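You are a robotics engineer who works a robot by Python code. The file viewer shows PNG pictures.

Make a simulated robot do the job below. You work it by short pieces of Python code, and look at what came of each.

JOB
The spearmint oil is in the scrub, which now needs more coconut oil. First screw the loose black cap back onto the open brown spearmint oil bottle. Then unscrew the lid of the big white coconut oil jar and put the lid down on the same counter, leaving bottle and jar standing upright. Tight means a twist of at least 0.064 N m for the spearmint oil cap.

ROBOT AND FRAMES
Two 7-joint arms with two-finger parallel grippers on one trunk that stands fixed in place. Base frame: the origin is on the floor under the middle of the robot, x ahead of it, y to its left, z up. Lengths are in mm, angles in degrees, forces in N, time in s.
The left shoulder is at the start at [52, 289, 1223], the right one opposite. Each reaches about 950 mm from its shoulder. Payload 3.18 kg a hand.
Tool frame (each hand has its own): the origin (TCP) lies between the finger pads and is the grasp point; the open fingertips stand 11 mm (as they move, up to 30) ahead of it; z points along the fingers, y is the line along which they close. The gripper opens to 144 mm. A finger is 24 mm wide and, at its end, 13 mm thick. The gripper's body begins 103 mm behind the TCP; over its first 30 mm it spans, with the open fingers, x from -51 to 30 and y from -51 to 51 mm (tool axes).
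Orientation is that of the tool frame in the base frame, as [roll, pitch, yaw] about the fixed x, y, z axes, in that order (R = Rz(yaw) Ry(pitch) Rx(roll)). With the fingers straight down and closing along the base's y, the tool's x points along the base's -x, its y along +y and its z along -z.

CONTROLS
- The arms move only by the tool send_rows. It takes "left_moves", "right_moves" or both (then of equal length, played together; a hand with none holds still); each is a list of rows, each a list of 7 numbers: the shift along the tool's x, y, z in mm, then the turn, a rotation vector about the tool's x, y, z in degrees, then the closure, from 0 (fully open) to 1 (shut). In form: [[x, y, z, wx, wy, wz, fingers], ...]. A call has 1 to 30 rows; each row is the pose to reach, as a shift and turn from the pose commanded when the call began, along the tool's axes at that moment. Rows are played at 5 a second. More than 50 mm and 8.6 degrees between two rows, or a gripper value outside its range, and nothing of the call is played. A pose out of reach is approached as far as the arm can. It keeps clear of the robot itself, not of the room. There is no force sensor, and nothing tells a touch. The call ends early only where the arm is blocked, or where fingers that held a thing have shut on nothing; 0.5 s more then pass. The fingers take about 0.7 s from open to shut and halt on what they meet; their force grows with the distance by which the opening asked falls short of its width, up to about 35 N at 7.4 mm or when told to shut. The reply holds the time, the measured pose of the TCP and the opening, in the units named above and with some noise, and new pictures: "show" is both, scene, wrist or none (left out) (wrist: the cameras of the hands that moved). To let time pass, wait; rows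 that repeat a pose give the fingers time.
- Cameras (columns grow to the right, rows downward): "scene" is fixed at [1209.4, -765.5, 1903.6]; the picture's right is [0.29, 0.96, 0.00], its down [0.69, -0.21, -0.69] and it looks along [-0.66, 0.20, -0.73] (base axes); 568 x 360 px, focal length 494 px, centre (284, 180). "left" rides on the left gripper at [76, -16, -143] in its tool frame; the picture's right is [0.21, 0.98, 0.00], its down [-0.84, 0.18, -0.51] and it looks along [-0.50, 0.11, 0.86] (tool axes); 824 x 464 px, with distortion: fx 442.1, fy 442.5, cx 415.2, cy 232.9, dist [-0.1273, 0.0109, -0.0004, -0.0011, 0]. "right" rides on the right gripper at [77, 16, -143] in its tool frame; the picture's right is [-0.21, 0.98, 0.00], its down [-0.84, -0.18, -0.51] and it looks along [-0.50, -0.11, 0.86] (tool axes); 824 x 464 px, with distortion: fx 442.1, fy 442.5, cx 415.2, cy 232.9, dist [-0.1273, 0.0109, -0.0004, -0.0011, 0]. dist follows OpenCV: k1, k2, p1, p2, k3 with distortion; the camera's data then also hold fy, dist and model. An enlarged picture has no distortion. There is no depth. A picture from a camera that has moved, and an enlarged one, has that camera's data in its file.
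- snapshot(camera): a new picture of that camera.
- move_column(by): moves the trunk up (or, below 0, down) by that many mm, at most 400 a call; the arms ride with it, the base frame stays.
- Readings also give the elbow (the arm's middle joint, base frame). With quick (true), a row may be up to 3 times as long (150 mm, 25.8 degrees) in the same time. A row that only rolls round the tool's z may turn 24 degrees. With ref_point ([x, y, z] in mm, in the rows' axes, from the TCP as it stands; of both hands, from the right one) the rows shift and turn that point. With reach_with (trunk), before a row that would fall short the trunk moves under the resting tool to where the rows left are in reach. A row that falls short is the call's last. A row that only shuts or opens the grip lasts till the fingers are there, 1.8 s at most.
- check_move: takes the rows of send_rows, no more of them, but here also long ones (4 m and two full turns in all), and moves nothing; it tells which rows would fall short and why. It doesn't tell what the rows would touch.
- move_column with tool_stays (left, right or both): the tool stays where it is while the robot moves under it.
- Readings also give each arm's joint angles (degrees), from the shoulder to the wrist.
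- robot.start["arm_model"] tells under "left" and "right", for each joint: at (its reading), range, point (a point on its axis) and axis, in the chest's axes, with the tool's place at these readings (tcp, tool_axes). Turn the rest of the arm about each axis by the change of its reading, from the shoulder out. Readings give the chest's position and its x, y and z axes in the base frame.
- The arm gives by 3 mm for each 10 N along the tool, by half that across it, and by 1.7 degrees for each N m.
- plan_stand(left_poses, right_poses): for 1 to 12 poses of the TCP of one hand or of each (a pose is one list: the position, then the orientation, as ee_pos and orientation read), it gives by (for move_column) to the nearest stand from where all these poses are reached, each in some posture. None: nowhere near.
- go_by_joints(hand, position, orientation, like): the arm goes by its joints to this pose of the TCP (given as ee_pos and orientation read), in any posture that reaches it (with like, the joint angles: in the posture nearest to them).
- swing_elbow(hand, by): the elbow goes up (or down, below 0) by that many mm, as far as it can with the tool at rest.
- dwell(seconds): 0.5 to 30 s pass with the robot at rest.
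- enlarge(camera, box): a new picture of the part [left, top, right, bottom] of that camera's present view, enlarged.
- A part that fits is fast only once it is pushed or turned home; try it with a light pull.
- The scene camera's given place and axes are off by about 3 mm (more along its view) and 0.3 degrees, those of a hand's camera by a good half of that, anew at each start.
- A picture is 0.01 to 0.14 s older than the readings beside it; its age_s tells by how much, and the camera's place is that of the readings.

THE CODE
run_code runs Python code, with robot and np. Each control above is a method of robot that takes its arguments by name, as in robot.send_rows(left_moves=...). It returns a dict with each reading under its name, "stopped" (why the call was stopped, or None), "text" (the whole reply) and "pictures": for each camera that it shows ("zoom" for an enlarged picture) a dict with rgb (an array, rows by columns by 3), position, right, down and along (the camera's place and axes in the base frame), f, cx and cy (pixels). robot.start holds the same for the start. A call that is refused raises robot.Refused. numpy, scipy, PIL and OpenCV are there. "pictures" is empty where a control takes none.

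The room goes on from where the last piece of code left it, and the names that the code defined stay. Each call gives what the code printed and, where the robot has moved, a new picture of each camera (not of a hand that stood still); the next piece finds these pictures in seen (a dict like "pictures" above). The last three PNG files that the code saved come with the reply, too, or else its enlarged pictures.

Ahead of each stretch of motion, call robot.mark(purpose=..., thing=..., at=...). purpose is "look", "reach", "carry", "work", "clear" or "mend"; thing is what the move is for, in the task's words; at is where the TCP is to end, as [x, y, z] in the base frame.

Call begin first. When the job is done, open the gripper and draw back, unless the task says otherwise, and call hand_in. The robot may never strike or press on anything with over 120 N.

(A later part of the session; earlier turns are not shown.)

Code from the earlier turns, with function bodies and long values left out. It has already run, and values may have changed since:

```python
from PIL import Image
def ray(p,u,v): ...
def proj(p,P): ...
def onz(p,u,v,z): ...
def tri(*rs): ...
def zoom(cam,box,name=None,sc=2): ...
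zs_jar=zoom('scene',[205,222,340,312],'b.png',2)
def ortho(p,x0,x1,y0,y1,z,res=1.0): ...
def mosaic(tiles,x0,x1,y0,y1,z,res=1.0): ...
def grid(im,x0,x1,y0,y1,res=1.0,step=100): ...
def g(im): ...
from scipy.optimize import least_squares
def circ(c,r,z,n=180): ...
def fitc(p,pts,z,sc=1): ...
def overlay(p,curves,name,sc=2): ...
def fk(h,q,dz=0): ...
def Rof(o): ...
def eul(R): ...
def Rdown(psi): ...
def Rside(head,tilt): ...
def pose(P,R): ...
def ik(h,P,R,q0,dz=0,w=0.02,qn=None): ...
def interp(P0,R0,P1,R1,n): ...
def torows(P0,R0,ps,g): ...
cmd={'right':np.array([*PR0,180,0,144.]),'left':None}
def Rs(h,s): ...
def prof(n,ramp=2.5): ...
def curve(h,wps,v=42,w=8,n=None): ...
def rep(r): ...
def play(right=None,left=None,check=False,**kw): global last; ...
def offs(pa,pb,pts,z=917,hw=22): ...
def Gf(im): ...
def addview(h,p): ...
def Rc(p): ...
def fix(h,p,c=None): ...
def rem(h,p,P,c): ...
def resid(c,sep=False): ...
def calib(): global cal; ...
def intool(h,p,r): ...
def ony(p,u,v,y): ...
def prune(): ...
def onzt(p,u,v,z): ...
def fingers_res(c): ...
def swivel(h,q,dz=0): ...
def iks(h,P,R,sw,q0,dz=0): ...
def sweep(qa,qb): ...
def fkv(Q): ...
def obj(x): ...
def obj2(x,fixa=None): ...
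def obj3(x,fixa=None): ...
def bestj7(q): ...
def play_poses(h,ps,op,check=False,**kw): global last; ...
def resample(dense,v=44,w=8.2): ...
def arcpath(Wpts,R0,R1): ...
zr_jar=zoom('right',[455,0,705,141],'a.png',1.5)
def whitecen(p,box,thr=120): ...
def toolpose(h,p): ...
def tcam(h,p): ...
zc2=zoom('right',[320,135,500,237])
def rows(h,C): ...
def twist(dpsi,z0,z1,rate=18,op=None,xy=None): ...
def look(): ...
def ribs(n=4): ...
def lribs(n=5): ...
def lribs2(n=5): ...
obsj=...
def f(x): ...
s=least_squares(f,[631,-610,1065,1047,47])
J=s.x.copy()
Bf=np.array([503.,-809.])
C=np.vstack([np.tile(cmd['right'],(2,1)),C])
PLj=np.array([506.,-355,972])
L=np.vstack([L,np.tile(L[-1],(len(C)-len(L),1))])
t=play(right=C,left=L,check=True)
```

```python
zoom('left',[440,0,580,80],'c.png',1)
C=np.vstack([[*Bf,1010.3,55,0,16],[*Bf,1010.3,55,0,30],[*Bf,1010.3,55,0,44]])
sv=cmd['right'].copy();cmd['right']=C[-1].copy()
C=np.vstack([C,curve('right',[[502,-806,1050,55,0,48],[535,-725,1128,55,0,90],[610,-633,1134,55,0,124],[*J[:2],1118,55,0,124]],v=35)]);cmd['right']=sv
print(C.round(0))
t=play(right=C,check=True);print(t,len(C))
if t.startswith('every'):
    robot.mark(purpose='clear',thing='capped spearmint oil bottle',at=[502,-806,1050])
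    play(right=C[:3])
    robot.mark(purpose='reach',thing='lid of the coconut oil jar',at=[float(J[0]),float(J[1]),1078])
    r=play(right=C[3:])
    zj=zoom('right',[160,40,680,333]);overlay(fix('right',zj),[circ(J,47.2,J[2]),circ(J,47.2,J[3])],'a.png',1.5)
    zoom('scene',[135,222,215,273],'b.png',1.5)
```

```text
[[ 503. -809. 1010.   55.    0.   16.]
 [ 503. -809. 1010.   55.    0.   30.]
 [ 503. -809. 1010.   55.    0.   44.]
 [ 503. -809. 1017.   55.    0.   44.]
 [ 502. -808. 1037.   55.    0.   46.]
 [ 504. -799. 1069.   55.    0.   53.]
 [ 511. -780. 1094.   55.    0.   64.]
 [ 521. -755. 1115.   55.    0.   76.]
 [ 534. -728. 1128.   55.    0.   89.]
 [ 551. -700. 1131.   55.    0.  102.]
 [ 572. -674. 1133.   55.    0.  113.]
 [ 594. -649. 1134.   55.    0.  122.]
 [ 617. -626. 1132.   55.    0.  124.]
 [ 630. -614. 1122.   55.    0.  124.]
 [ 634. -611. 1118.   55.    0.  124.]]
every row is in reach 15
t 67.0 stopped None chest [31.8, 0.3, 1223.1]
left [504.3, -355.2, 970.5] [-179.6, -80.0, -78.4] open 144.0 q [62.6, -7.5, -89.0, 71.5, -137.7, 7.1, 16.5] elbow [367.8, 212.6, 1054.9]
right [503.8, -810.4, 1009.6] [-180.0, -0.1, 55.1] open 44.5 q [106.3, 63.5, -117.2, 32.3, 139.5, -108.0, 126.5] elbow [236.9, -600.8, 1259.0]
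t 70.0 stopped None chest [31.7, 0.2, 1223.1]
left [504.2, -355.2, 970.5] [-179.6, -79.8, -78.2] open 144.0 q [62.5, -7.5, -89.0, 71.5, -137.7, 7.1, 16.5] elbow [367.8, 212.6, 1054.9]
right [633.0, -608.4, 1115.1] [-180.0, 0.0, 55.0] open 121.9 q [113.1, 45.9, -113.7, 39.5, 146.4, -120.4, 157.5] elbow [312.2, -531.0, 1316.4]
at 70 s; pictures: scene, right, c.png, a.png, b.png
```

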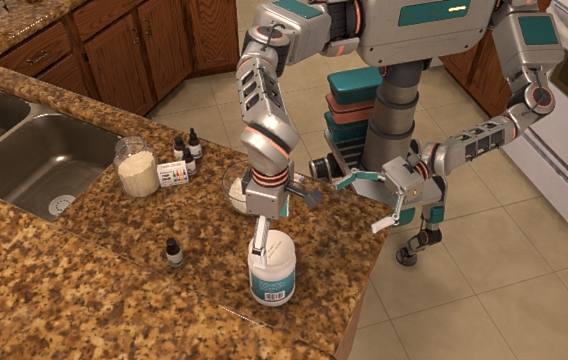

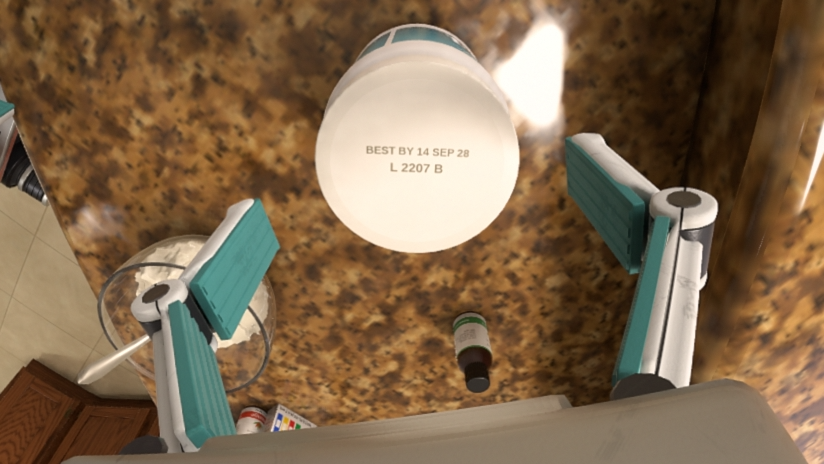

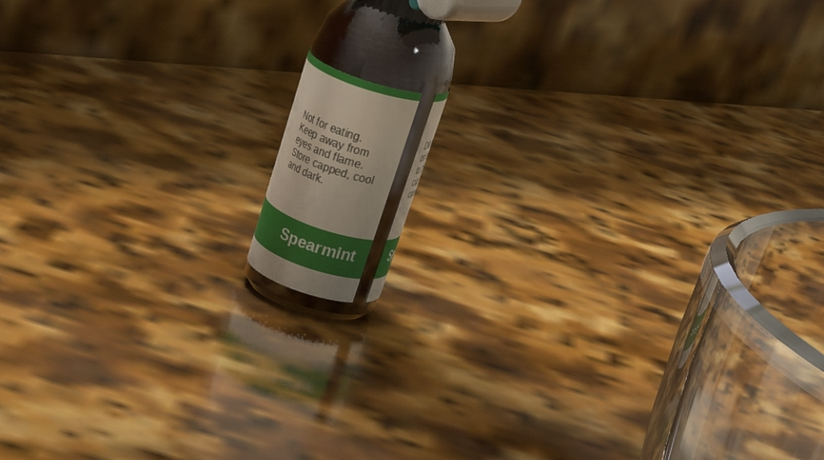

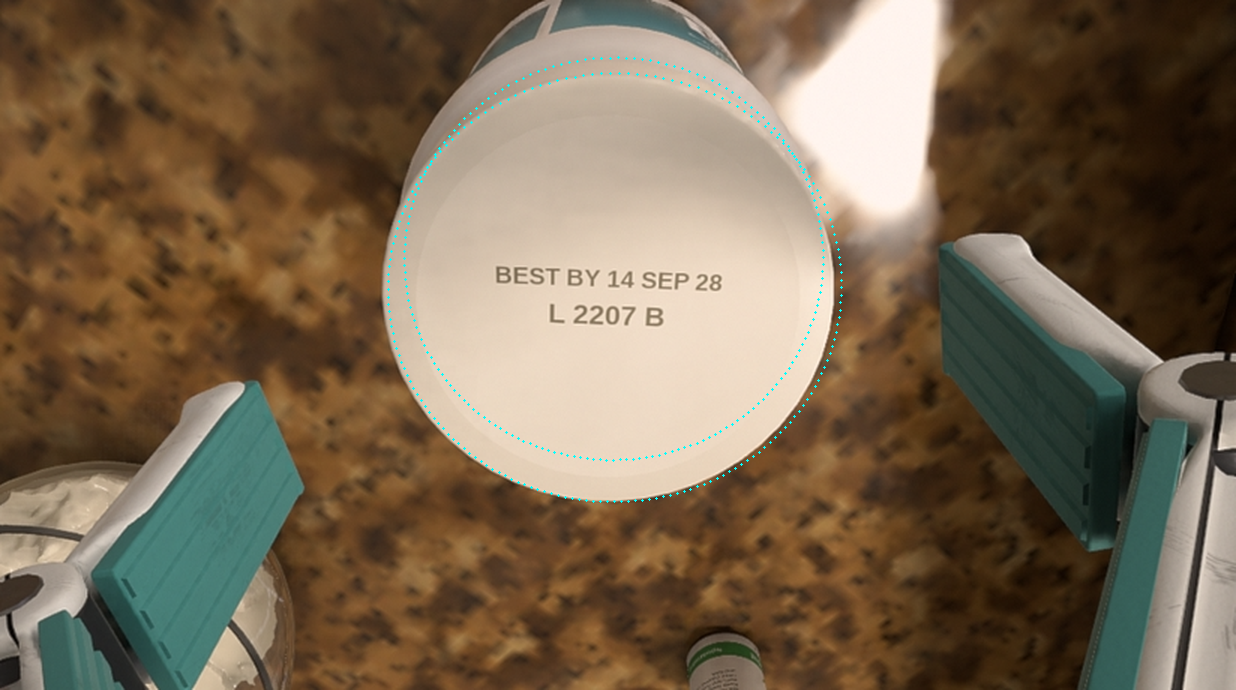

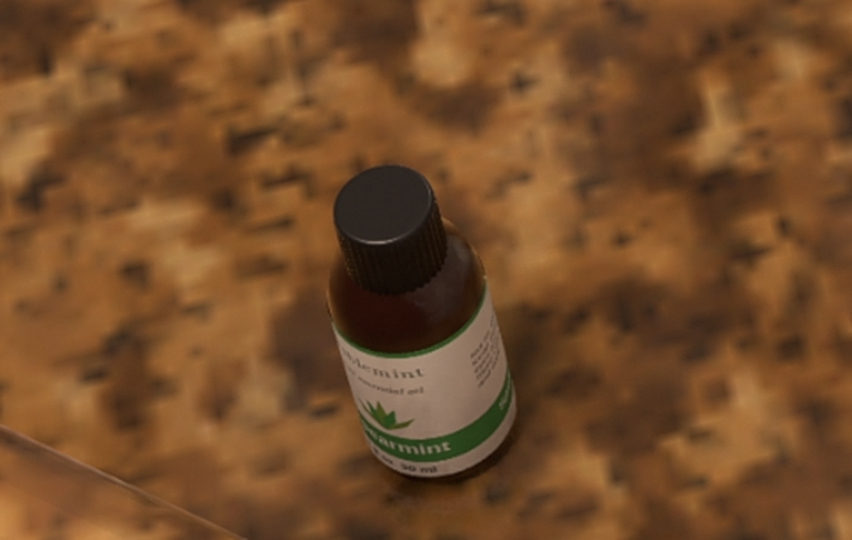

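```python
pts=[(383,290),(400,375),(480,466),(610,501),(740,465),(815,375),(834,290),(610,74)]
cj,e=fitc(fix('right',zj),pts,J[2],1.5);print(cj,e,toolpose('right',zj)[0])
C=curve('right',[[cj[0],cj[1],1079.5,55,0,112]],v=14)
r=play(right=C)
zj2=zoom('right',[160,70,680,363]);print(toolpose('right',zj2)[0]);overlay(tcam('right',zj2),[circ((0,0),47.2,9)],'a.png',1.5)
zoom('scene',[225,215,325,279],'b.png',2)
```

```text
[ 633.24 -610.     47.19] 0.5325973219552793 [ 631.   -611.12 1115.01]
t 71.6 stopped None chest [32.2, -0.6, 1225.7]
left [504.2, -355.2, 970.5] [-179.7, -79.8, -78.4] open 144.0 q [62.5, -7.6, -89.2, 71.3, -137.6, 6.8, 16.5] elbow [366.4, 213.2, 1057.9]
right [631.6, -608.7, 1079.1] [179.9, 0.1, 55.1] open 114.5 q [111.3, 48.4, -115.6, 44.6, 143.8, -113.7, 156.1] elbow [304.4, -545.4, 1304.6]
[ 630.41 -609.27 1077.9 ]
at 72 s; pictures: scene, right, a.png, b.png
```

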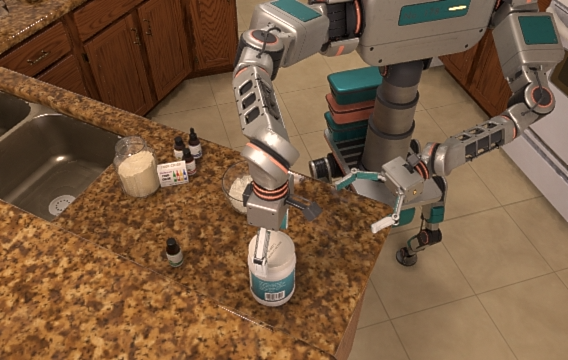

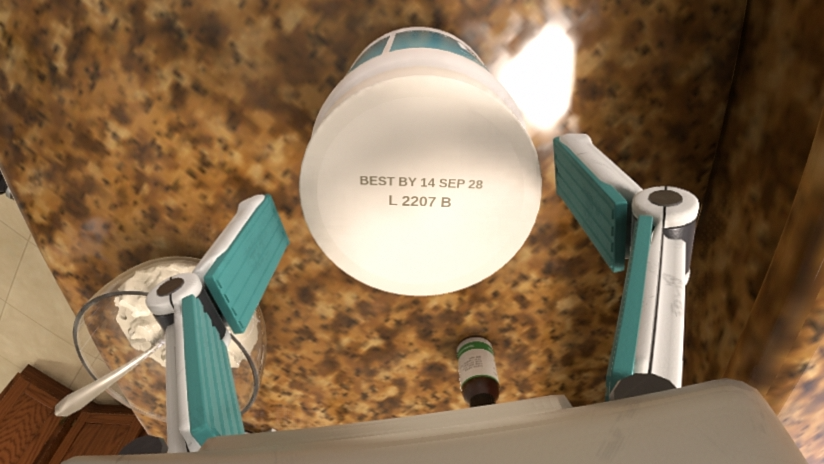

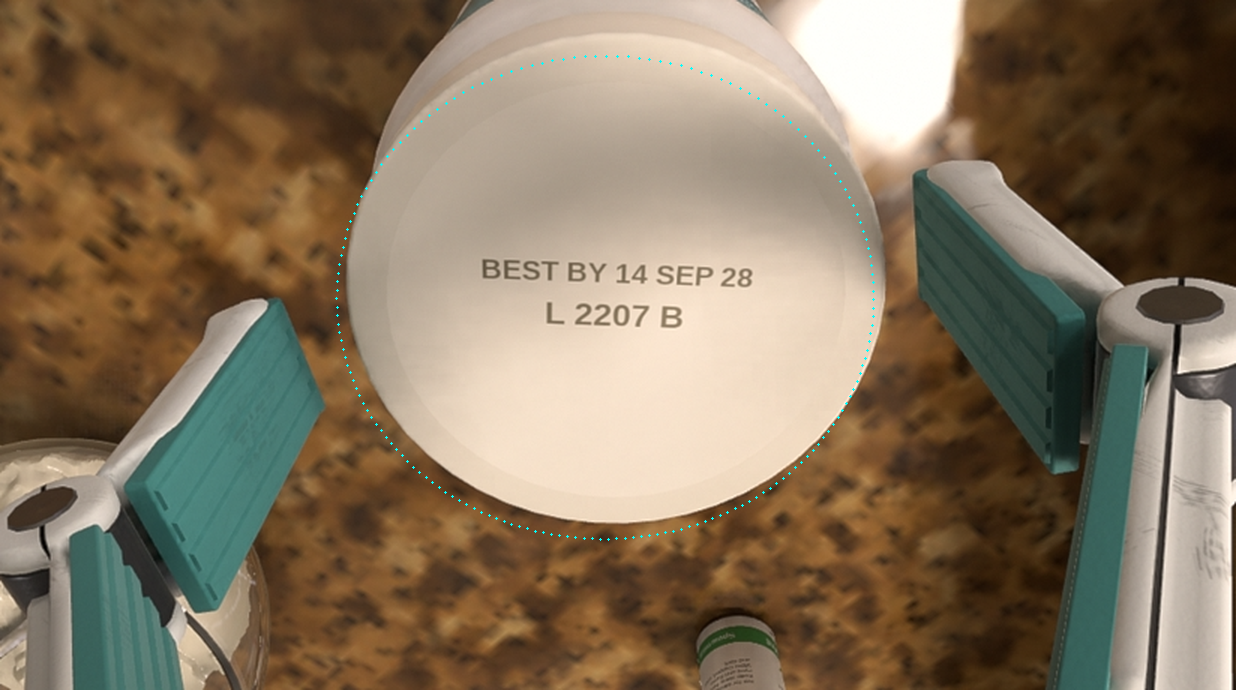

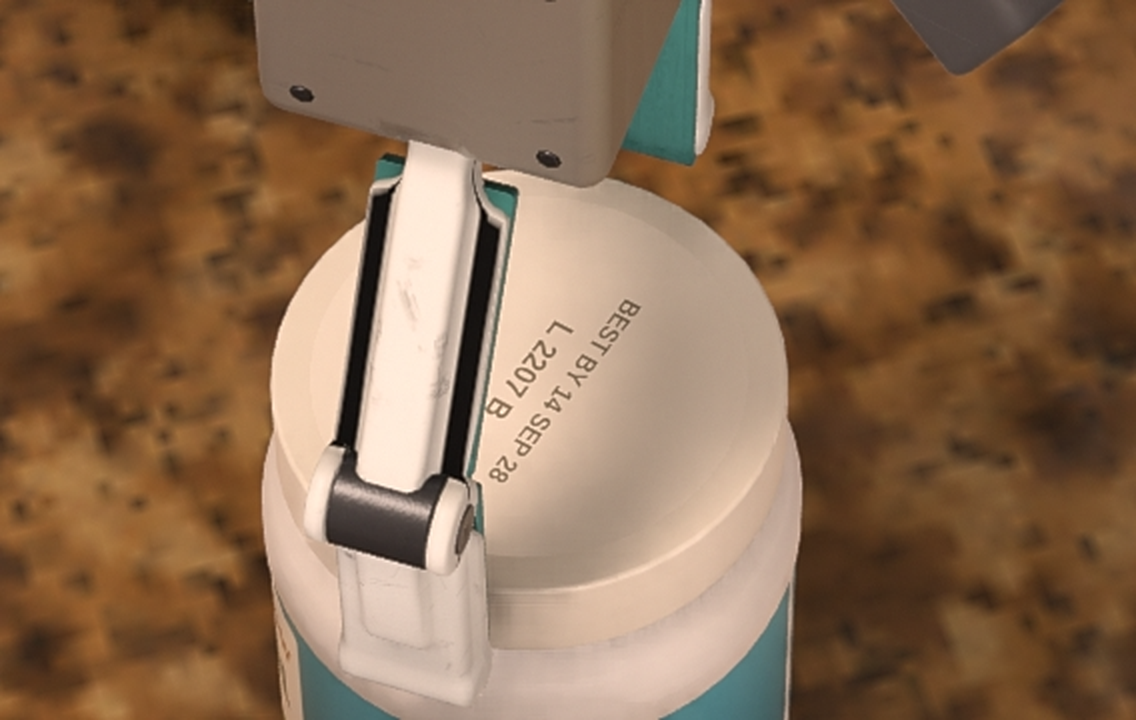

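```python
def fit3(p,pts,rad,z0,sc=1.5):
    s=least_squares(lambda x:[np.linalg.norm(onz(p,u/sc,v/sc,x[2])[:2]-x[:2])-rad for u,v in pts],[*onz(p,np.mean(pts,0)[0]/sc,np.mean(pts,0)[1]/sc,z0)[:2],z0]);return s.x
ax0=onz(tcam('right',zc2),641/1.5,428/1.5,15)[:2];print('axis in tcam',ax0)
lt=fit3(tcam('right',zj2),[(347,285),(372,385),(460,478),(610,523),(770,480),(860,380),(885,280),(615,32)],47.2,9);print(lt)
d=Rdown(55)@np.r_[lt[:2]-ax0,0];print(d)
G=cmd['right'][:3]+d;G[2]=1079
r=play(right=np.array([[*G,55,0,o] for o in (106,99,92,70)]))
zj3=zoom('right',[160,50,680,343]);overlay(tcam('right',zj3),[circ(ax0,47.2,lt[2])],'a.png',1.5)
zoom('scene',[225,225,325,289],'b.png',2);rG=r
```

```text
axis in tcam [ 1.89 -0.68]
[ 2.79  2.51 10.02]
[ 3.13 -1.09  0.  ]
t 72.9 stopped None chest [32.1, -0.7, 1225.7]
left [504.3, -355.2, 970.6] [-179.6, -79.9, -78.4] open 144.0 q [62.5, -7.6, -89.2, 71.3, -137.6, 6.8, 16.5] elbow [366.4, 213.2, 1057.9]
right [635.8, -610.2, 1079.1] [179.9, 0.1, 55.1] open 95.2 q [110.8, 47.7, -115.4, 43.1, 143.9, -113.7, 155.4] elbow [304.5, -539.6, 1301.6]
at 73 s; pictures: scene, right, a.png, b.png
```

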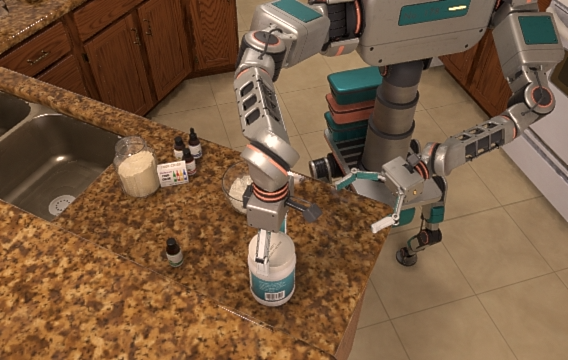

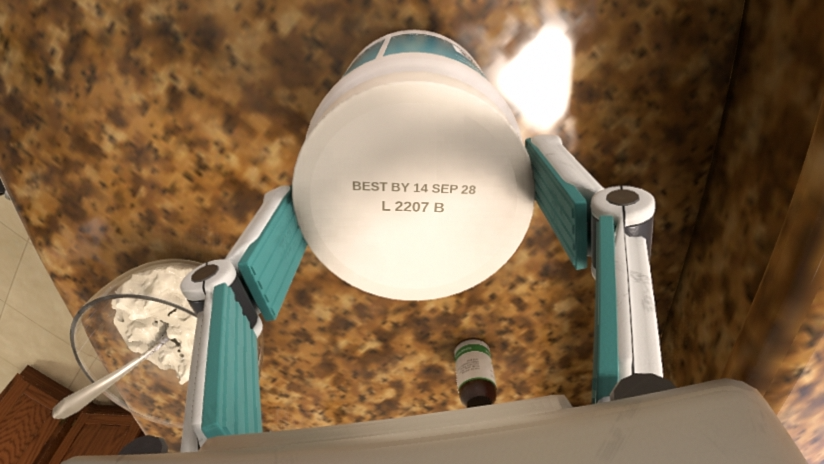

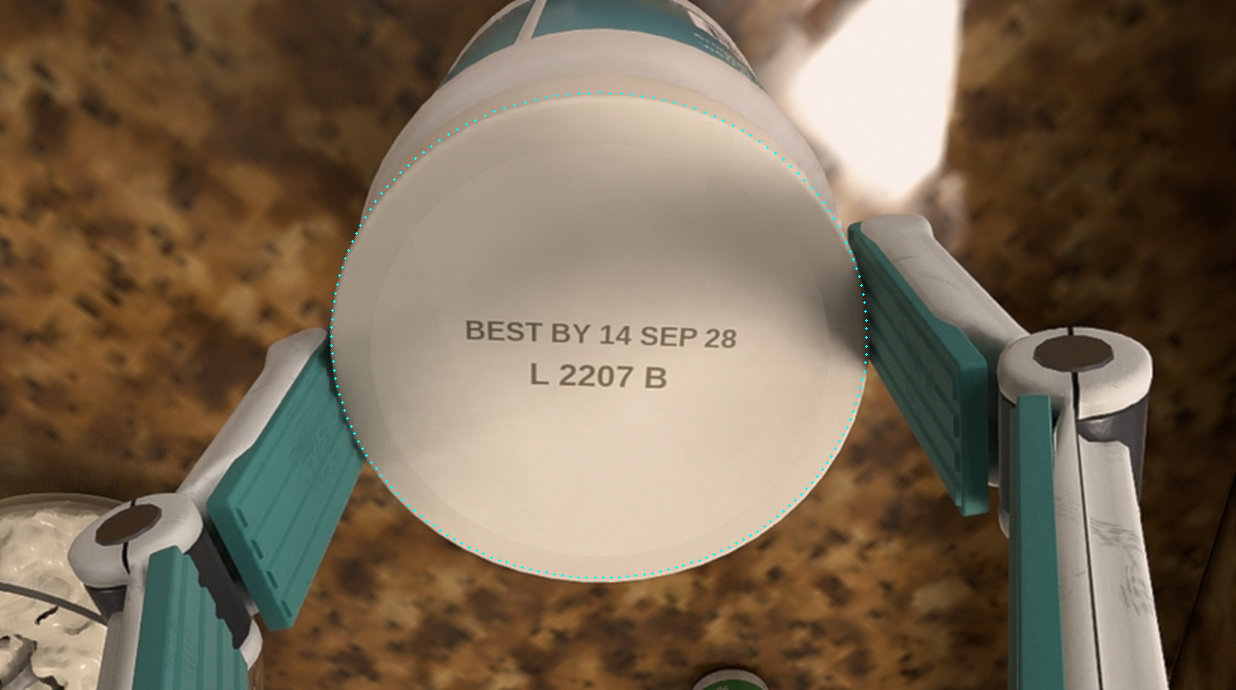

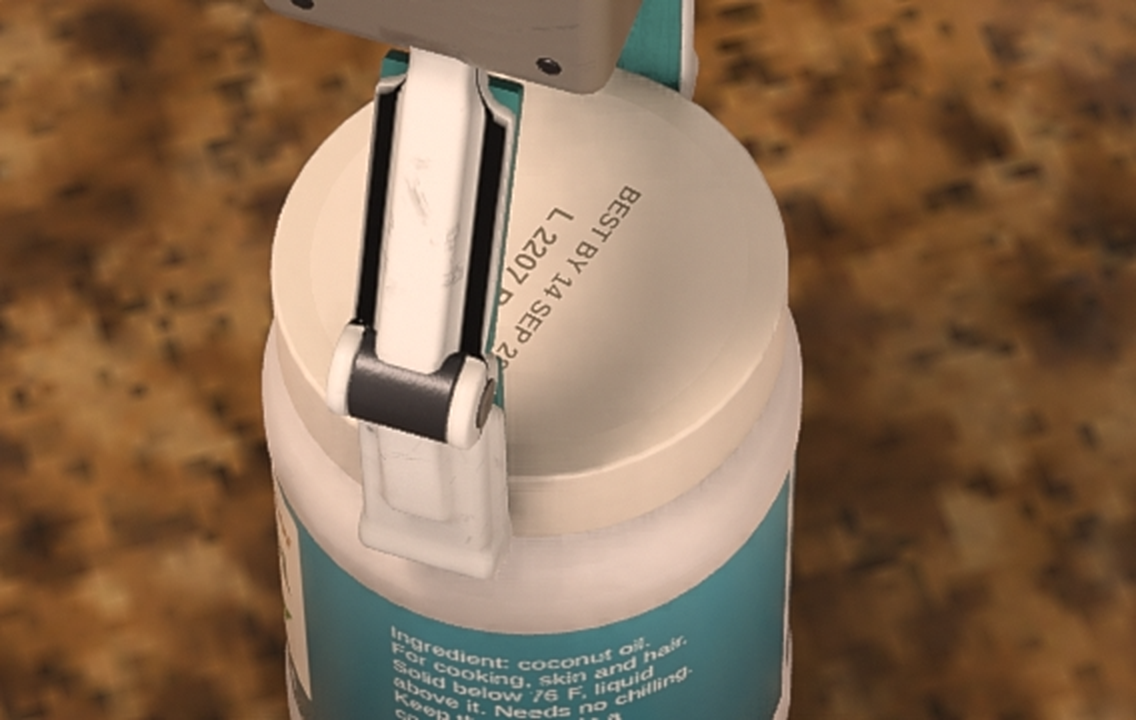

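```python
WJ=np.array([503.3,-350.5])
C=curve('right',[[G[0]-3,G[1]+3,1098,56,0,70],[545,-500,1102,80,0,70],[510,-382,1100,102,0,70],[*WJ,1092,105,0,70]],v=28)
C=np.vstack([C,[[*WJ,z,105,0,70] for z in (1086,1081,1079)]]);print(C[:,:4].round(0))
t=play(right=C,check=True);print(t,len(C))
if t.startswith('every'):
    robot.mark(purpose='carry',thing='coconut oil jar',at=[*WJ,1079])
    r=play(right=C);print([l for l in r['text'].split('\n') if 'allow' in l])
    Image.fromarray(robot.snapshot(camera='left')['pictures']['left']['rgb']).save('a.png')
    zoom('scene',[290,125,450,240],'b.png',2)
```

```text
[[ 636. -611. 1084.   55.]
 [ 632. -607. 1098.   56.]
 [ 613. -587. 1100.   61.]
 [ 594. -567. 1101.   66.]
 [ 576. -547. 1102.   70.]
 [ 560. -525. 1102.   75.]
 [ 546. -502. 1102.   80.]
 [ 536. -476. 1102.   85.]
 [ 527. -450. 1102.   90.]
 [ 520. -424. 1101.   96.]
 [ 514. -397. 1101.  100.]
 [ 507. -371. 1098.  103.]
 [ 504. -356. 1094.  105.]
 [ 503. -350. 1092.  105.]
 [ 503. -350. 1086.  105.]
 [ 503. -350. 1081.  105.]
 [ 503. -350. 1079.  105.]]
every row is in reach 17
t 76.7 stopped None chest [32.6, -0.9, 1225.7]
left [504.6, -355.3, 970.3] [-179.7, -79.9, -78.3] open 144.0 q [62.5, -7.6, -89.2, 71.3, -137.6, 6.8, 16.5] elbow [366.4, 213.2, 1057.9]
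right [504.3, -350.5, 1078.2] [179.9, 0.1, 104.7] open 95.2 q [119.0, 57.0, -109.5, 107.0, 140.9, -109.5, 157.9] elbow [254.5, -577.6, 1319.1]
["right joints allow a turn about the tool's z of: [30.0, -360.0]"]
at 77 s; pictures: scene, right, a.png, b.png
```

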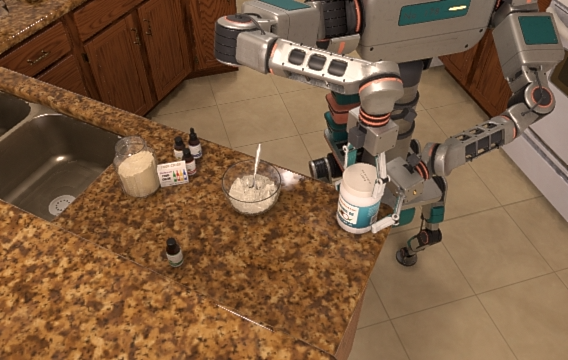

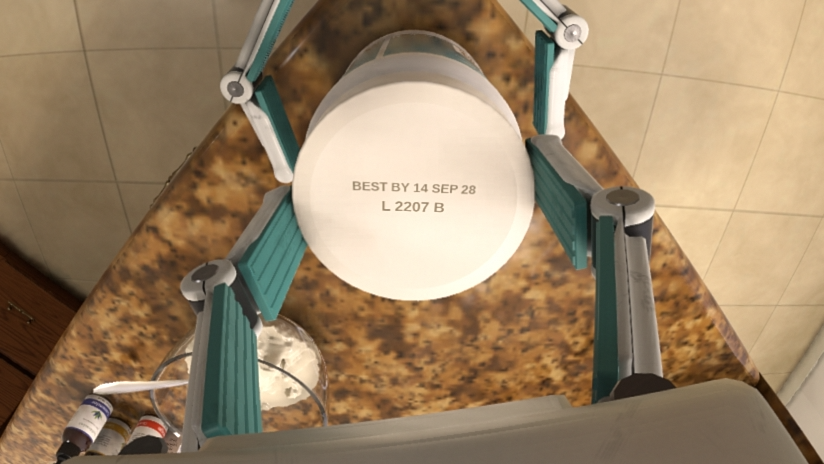

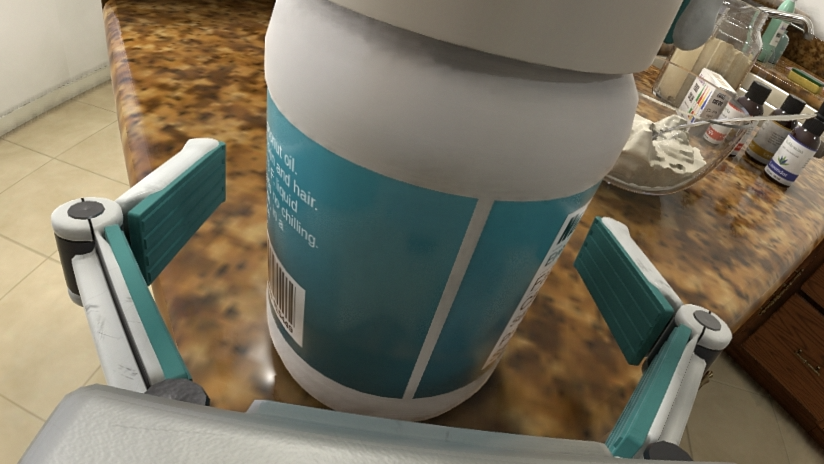

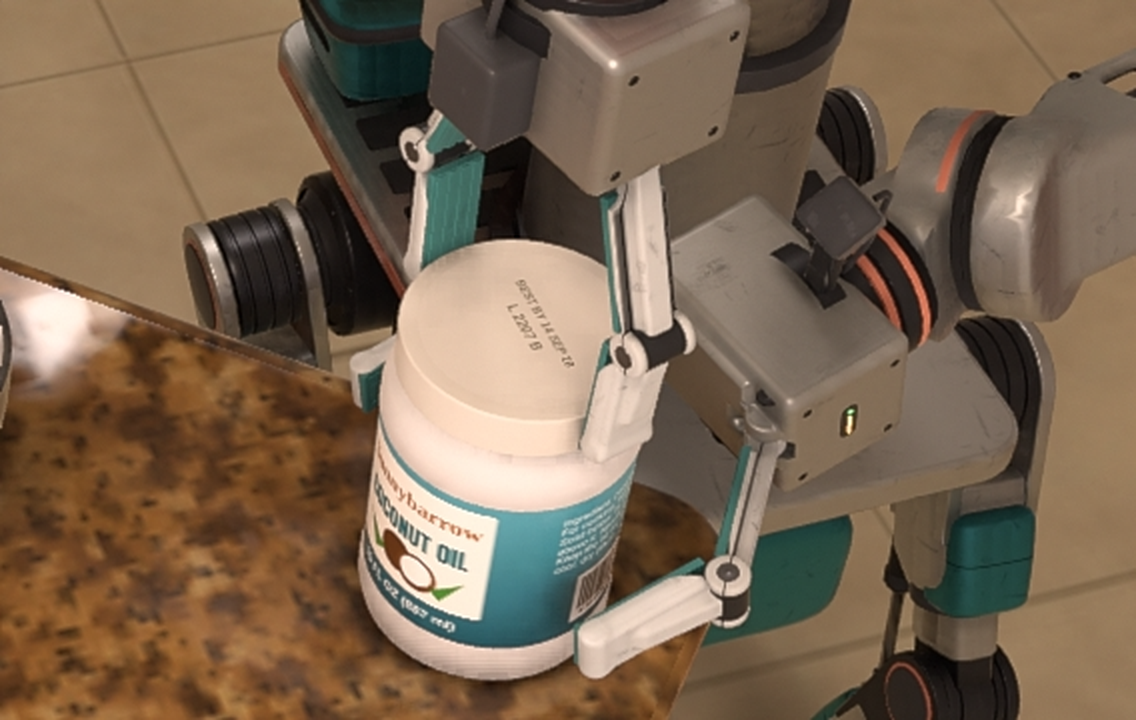

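```python
pl=robot.snapshot(camera='left')['pictures']['left']
jl=fit3(fix('left',pl),[(268,95),(290,127),(340,160),(400,184),(475,199),(540,200),(590,190)],51.2,1018,1);Pl,Rl=toolpose('left',pl);print(jl,Pl,Rl.T@(np.r_[jl[:2],Pl[2]]-Pl))
robot.mark(purpose='reach',thing='coconut oil jar',at=[float(v) for v in PLj])
r=play(left=np.array([[*cmd['left'][:5],o] for o in (122,108,100,75)]))
if 97<r['left_opening']<108:
    pa=robot.snapshot(camera='left')['pictures']['left']
    robot.mark(purpose='work',thing='lid of the coconut oil jar',at=[*WJ,1084])
    r=play(right=np.array([[*WJ,1079.3+a/360*4.5,105+a,0,70] for a in (4,10,19,30,43,54,60)]))
    pb=robot.snapshot(camera='left')['pictures']['left']
    Image.fromarray(np.vstack([pa['rgb'],pb['rgb']])).save('a.png');zoom('scene',[290,125,450,240],'b.png',2)
```

```text
[ 505.16 -352.3  1022.87] [ 503.97 -355.68  970.71] [-0.53 -1.87 -3.01]
t 78.4 stopped None chest [32.5, -0.9, 1225.7]
left [504.8, -355.1, 970.6] [-179.9, -79.8, -77.9] open 96.7 q [62.6, -7.5, -89.2, 71.4, -137.4, 6.9, 16.5] elbow [367.0, 211.3, 1057.6]
right [504.5, -350.3, 1079.2] [-179.9, 0.1, 104.9] open 95.2 q [119.0, 56.8, -109.6, 106.9, 141.1, -109.6, 158.0] elbow [256.7, -574.9, 1320.0]
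at 78 s; pictures: scene, left
```

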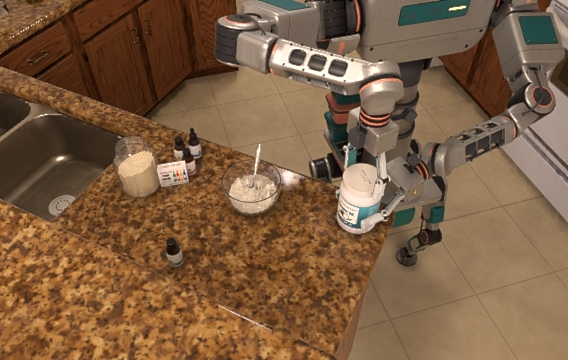

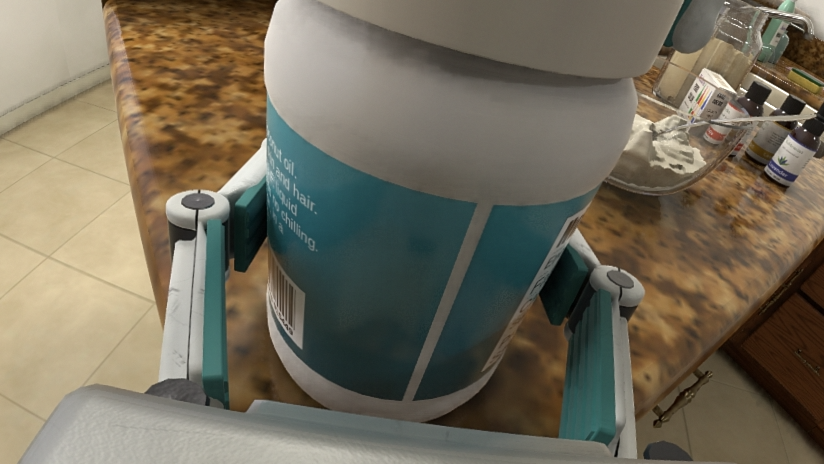

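```python
pa=seen['left']
robot.mark(purpose='work',thing='lid of the coconut oil jar',at=[*WJ,1084])
r=play(right=np.array([[*WJ,1079.3+a/360*4.5,105+a,0,70] for a in (4,10,19,30,43,54,60)]))
pb=robot.snapshot(camera='left')['pictures']['left']
Image.fromarray(np.vstack([pa['rgb'],pb['rgb']])).save('a.png');zoom('scene',[290,125,450,240],'b.png',2)
```

```text
t 80.3 stopped None chest [32.4, -0.9, 1225.7]
left [505.9, -355.8, 969.7] [179.6, -79.8, -77.5] open 96.7 q [62.4, -7.6, -88.9, 71.4, -137.7, 7.2, 16.4] elbow [365.3, 208.0, 1056.2]
right [503.6, -351.3, 1079.4] [179.8, 0.0, 165.1] open 95.2 q [109.8, 58.2, -97.6, 106.9, 141.6, -117.2, 102.9] elbow [259.1, -581.6, 1292.0]
at 80 s; pictures: scene, right, a.png, b.png
```

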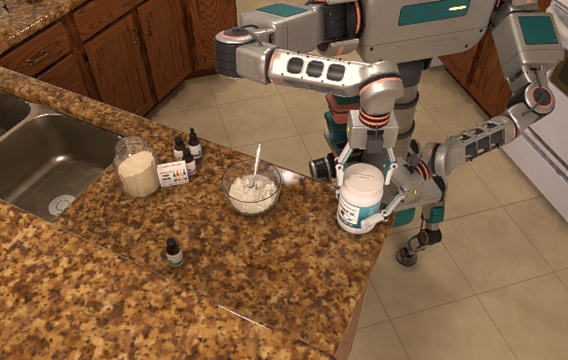

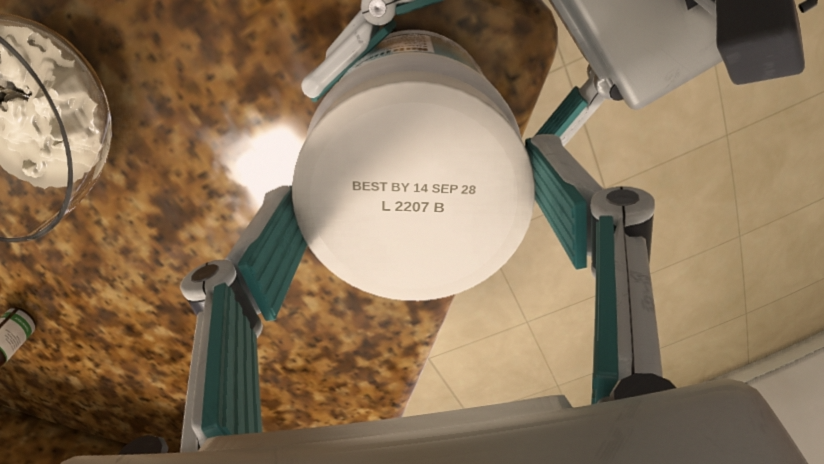

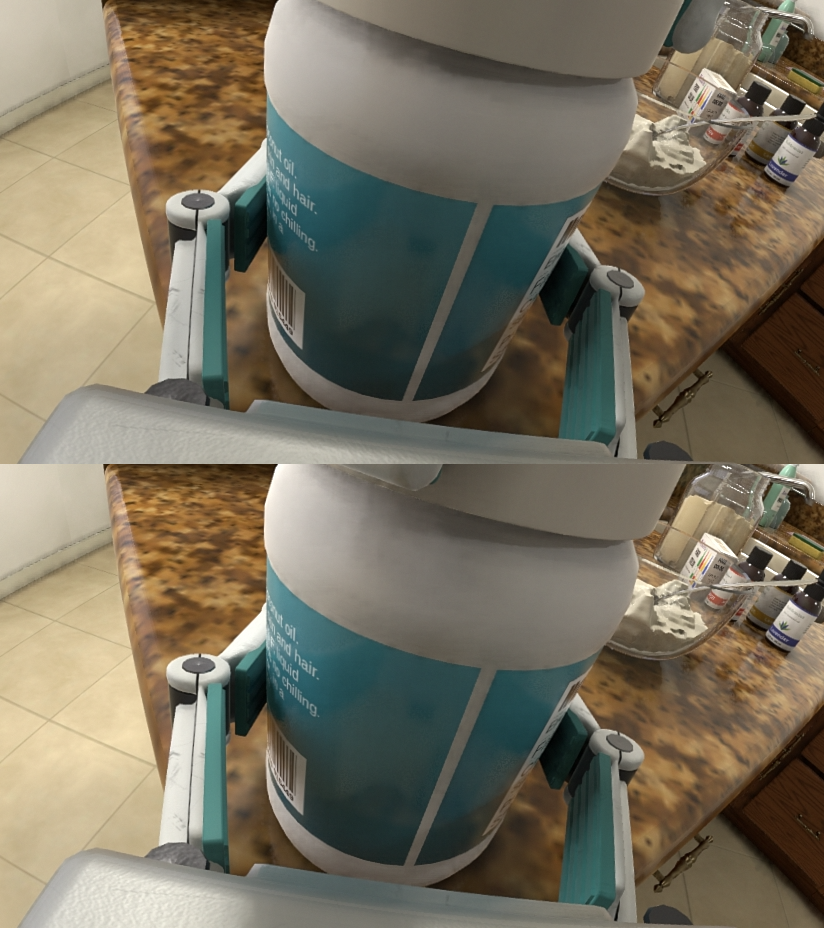

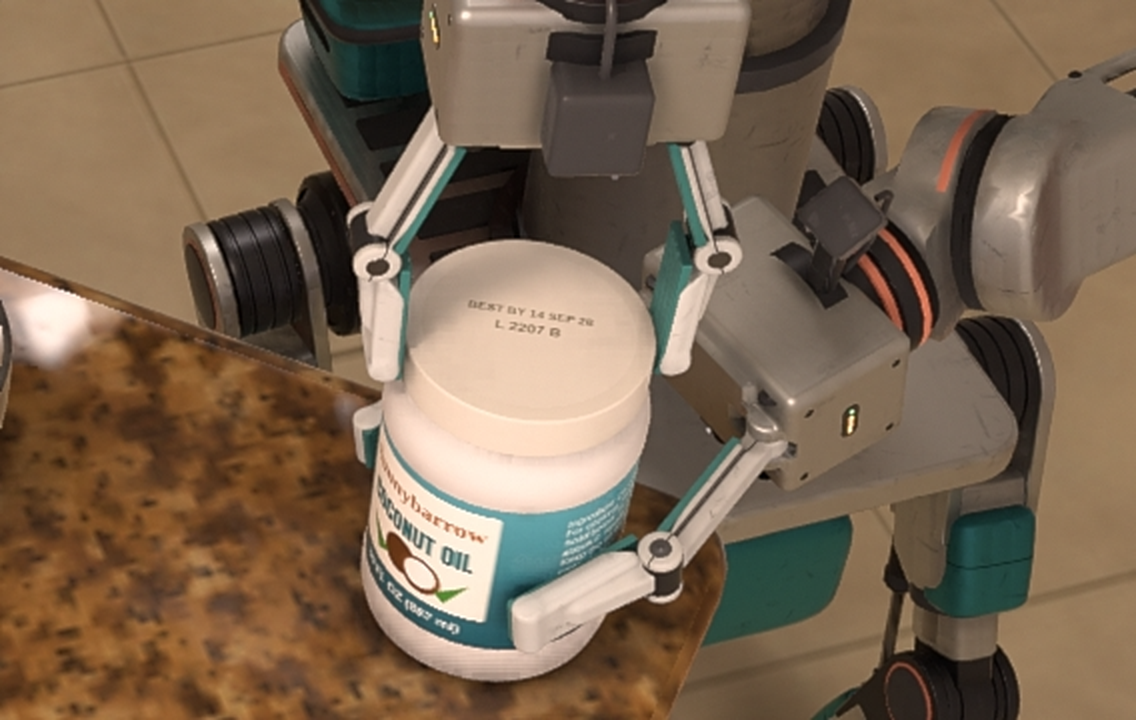

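```python
C=twist(280,1080.2,1083.6,rate=18);t=play(right=C,check=True);print(t,len(C))
if t.startswith('every'):
    r=play(right=C);print([l for l in r['text'].split('\n') if 'allow' in l])
    pc=robot.snapshot(camera='left')['pictures']['left']
    Image.fromarray(np.vstack([pa['rgb'],pc['rgb']])).save('a.png');zoom('scene',[290,125,450,240],'b.png',2)
```

```text
every row is in reach 17
t 84.2 stopped None chest [32.3, -0.2, 1222.8]
left [505.5, -355.6, 969.4] [179.6, -79.9, -77.6] open 96.7 q [62.7, -7.5, -89.2, 71.5, -137.4, 7.0, 16.5] elbow [367.8, 211.8, 1051.9]
right [503.6, -351.1, 1085.2] [180.0, -0.2, 84.9] open 95.2 q [83.4, 55.2, -62.1, 106.5, 151.4, -146.5, -155.2] elbow [284.7, -571.9, 1211.2]
["right joints allow a turn about the tool's z of: [360.0, -30.0]"]
at 84 s; pictures: scene, right, a.png, b.png
```

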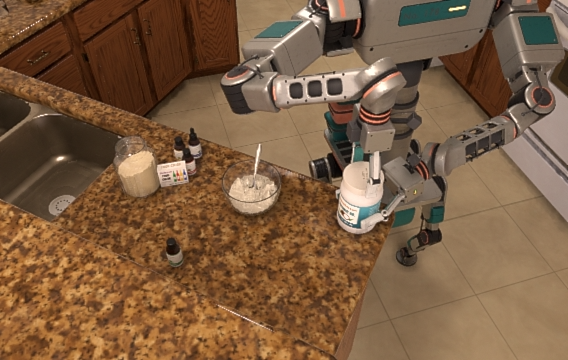

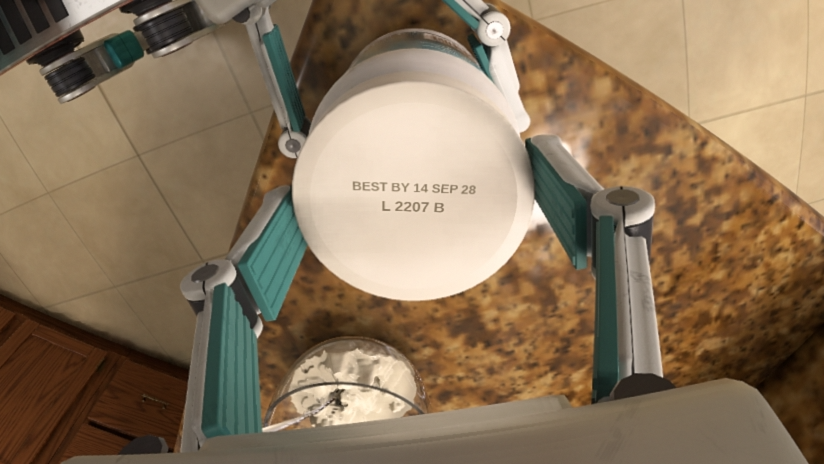

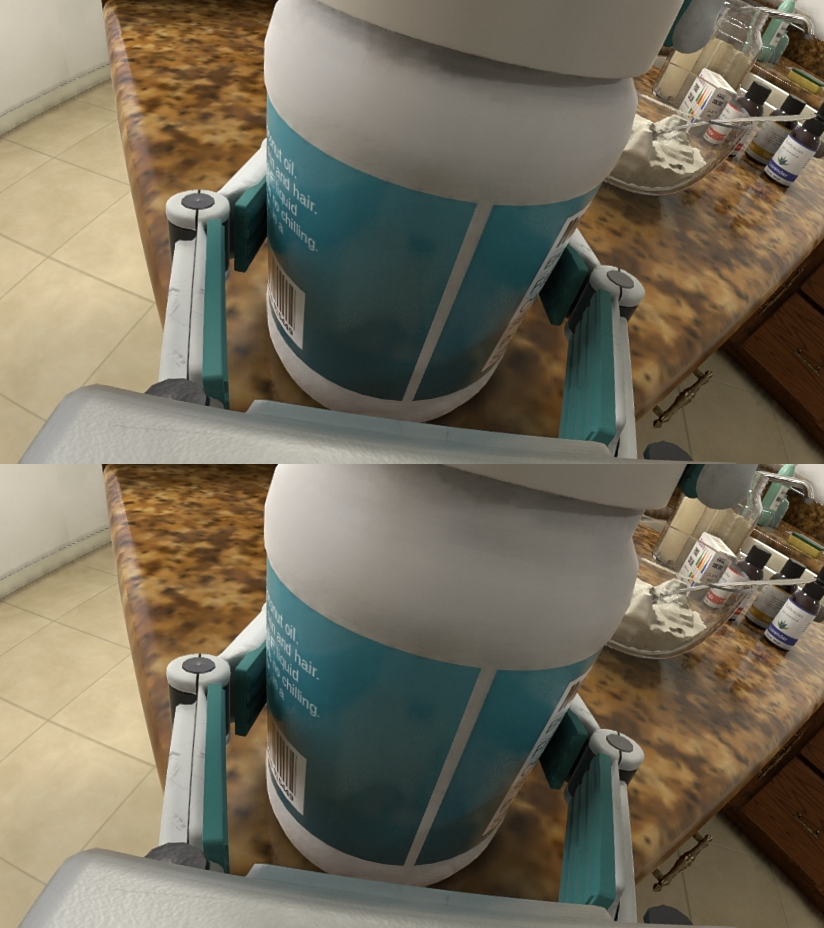

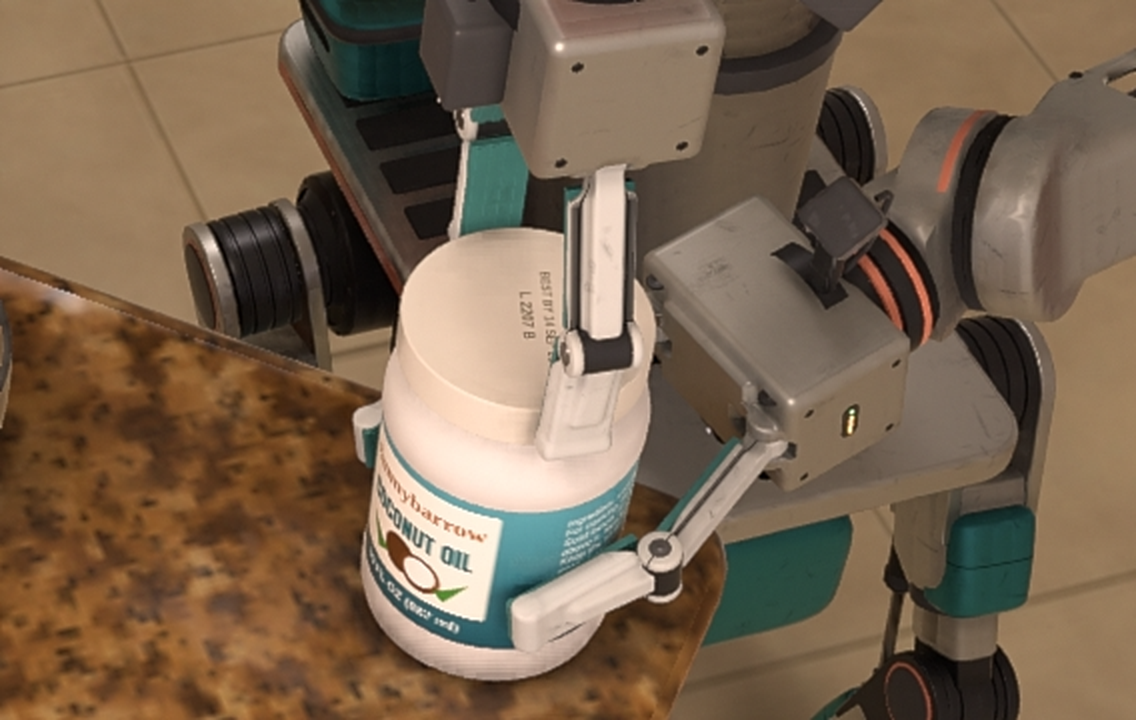

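```python
C=np.array([[*WJ,z,p,0,70] for z,p in ((1085.5,454),(1086.5,464),(1088,470),(1090.5,470))]);t=play(right=C,check=True);print(t,len(C))
if t.startswith('every'):
    r=play(right=C)
    pd=robot.snapshot(camera='left')['pictures']['left']
    Image.fromarray(np.vstack([pc['rgb'],pd['rgb']])).save('a.png');zoom('scene',[290,125,450,240],'b.png',2)
```

```text
every row is in reach 4
t 85.4 stopped None chest [32.3, -0.2, 1222.8]
left [505.4, -355.7, 969.4] [179.6, -79.9, -77.6] open 96.7 q [62.7, -7.5, -89.2, 71.5, -137.4, 6.9, 16.5] elbow [367.8, 211.8, 1051.9]
right [503.5, -350.3, 1092.2] [-179.9, 0.1, 110.1] open 95.2 q [81.3, 53.8, -57.9, 106.0, 156.7, -154.2, -173.6] elbow [289.3, -567.2, 1200.6]
at 85 s; pictures: scene, right, a.png, b.png
```

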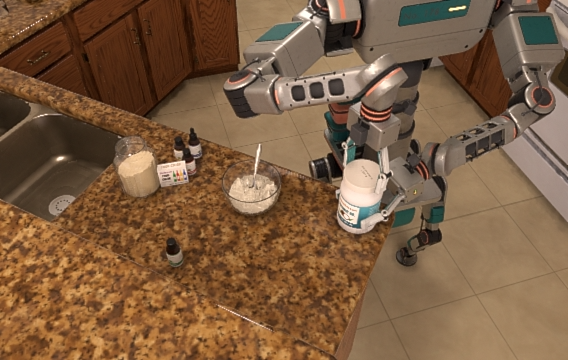

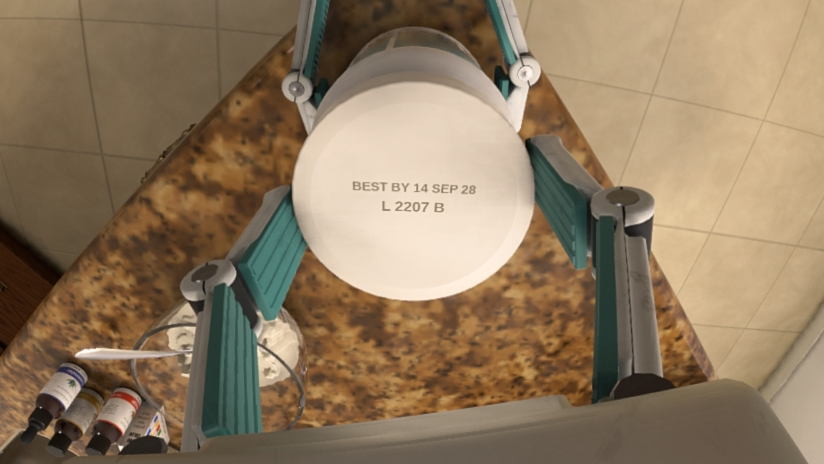

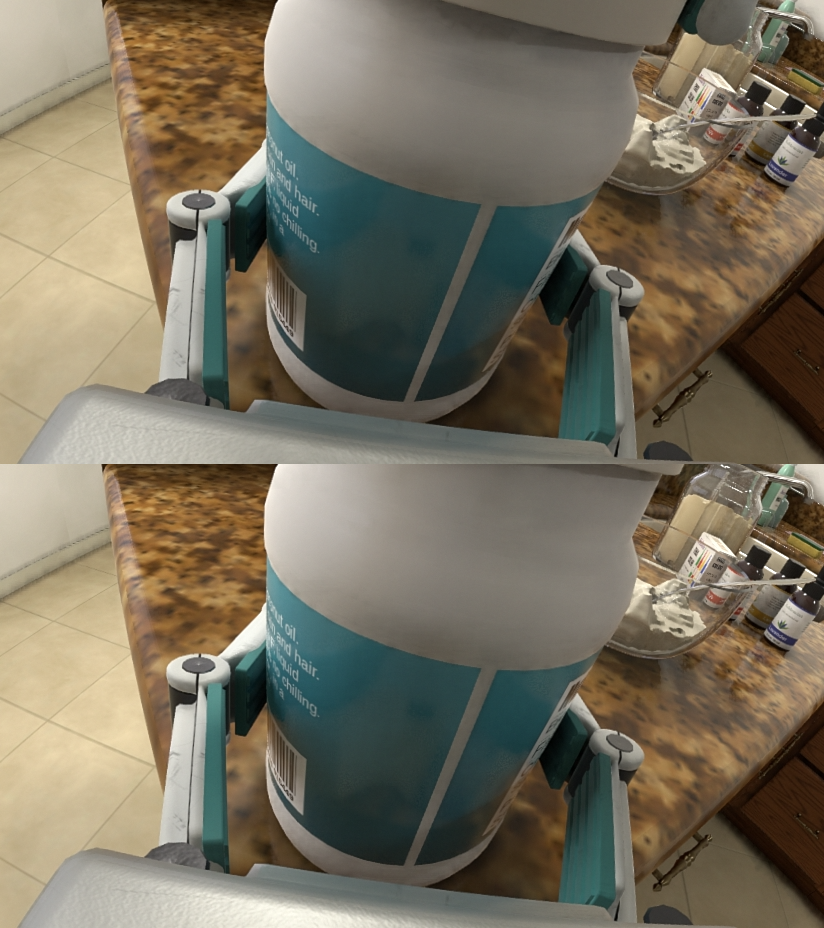

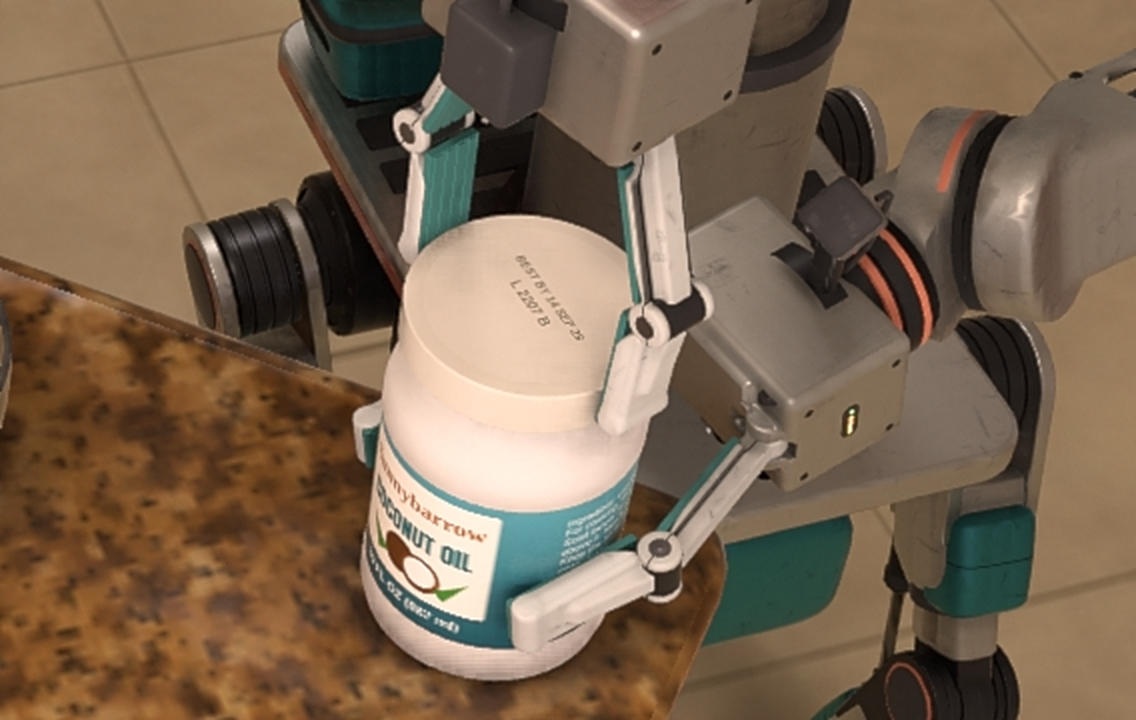

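```python
LP=np.array([512.,-517.])
C=curve('right',[[*WJ,1112,460,0,70],[505,-390,1124,440,0,70],[510,-480,1116,415,0,70],[*LP,1065,400,0,70],[*LP,990,390,0,70]],v=36)
print(C[:,:4].round(0));t=play(right=C,check=True);print(t,len(C))
if t.startswith('every'):
    robot.mark(purpose='carry',thing='lid of the coconut oil jar',at=[*LP,944])
    r=play(right=C);q=np.array(r['right_joint angles']);print(swivel('right',q),fk('right',q)[2][3])
    pe=robot.snapshot(camera='left')['pictures']['left'];Image.fromarray(pe['rgb']).save('a.png');zs7=zoom('scene',[290,135,450,250],'b.png',2)
```

```text
[[ 503. -350. 1095.  468.]
 [ 503. -350. 1106.  464.]
 [ 503. -352. 1115.  456.]
 [ 504. -367. 1121.  449.]
 [ 505. -386. 1124.  441.]
 [ 506. -409. 1124.  434.]
 [ 508. -439. 1122.  426.]
 [ 509. -468. 1118.  419.]
 [ 511. -491. 1110.  411.]
 [ 512. -512. 1084.  404.]
 [ 512. -517. 1051.  397.]
 [ 512. -517. 1017.  393.]
 [ 512. -517.  997.  391.]
 [ 512. -517.  990.  390.]]
every row is in reach 14
t 88.7 stopped None chest [32.3, -0.1, 1222.8]
left [504.4, -354.5, 970.6] [179.6, -79.9, -77.6] open 96.7 q [62.7, -7.5, -89.2, 71.5, -137.4, 7.0, 16.5] elbow [367.8, 211.8, 1051.9]
right [511.3, -518.1, 991.3] [-179.9, 0.1, 30.1] open 95.2 q [73.7, 70.9, -65.5, 96.2, 128.1, -123.0, -143.6] elbow [196.9, -626.2, 1194.1]
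99.82266121942637 [ 196.01 -622.85 1192.58]
at 89 s; pictures: scene, right, a.png, b.png
```

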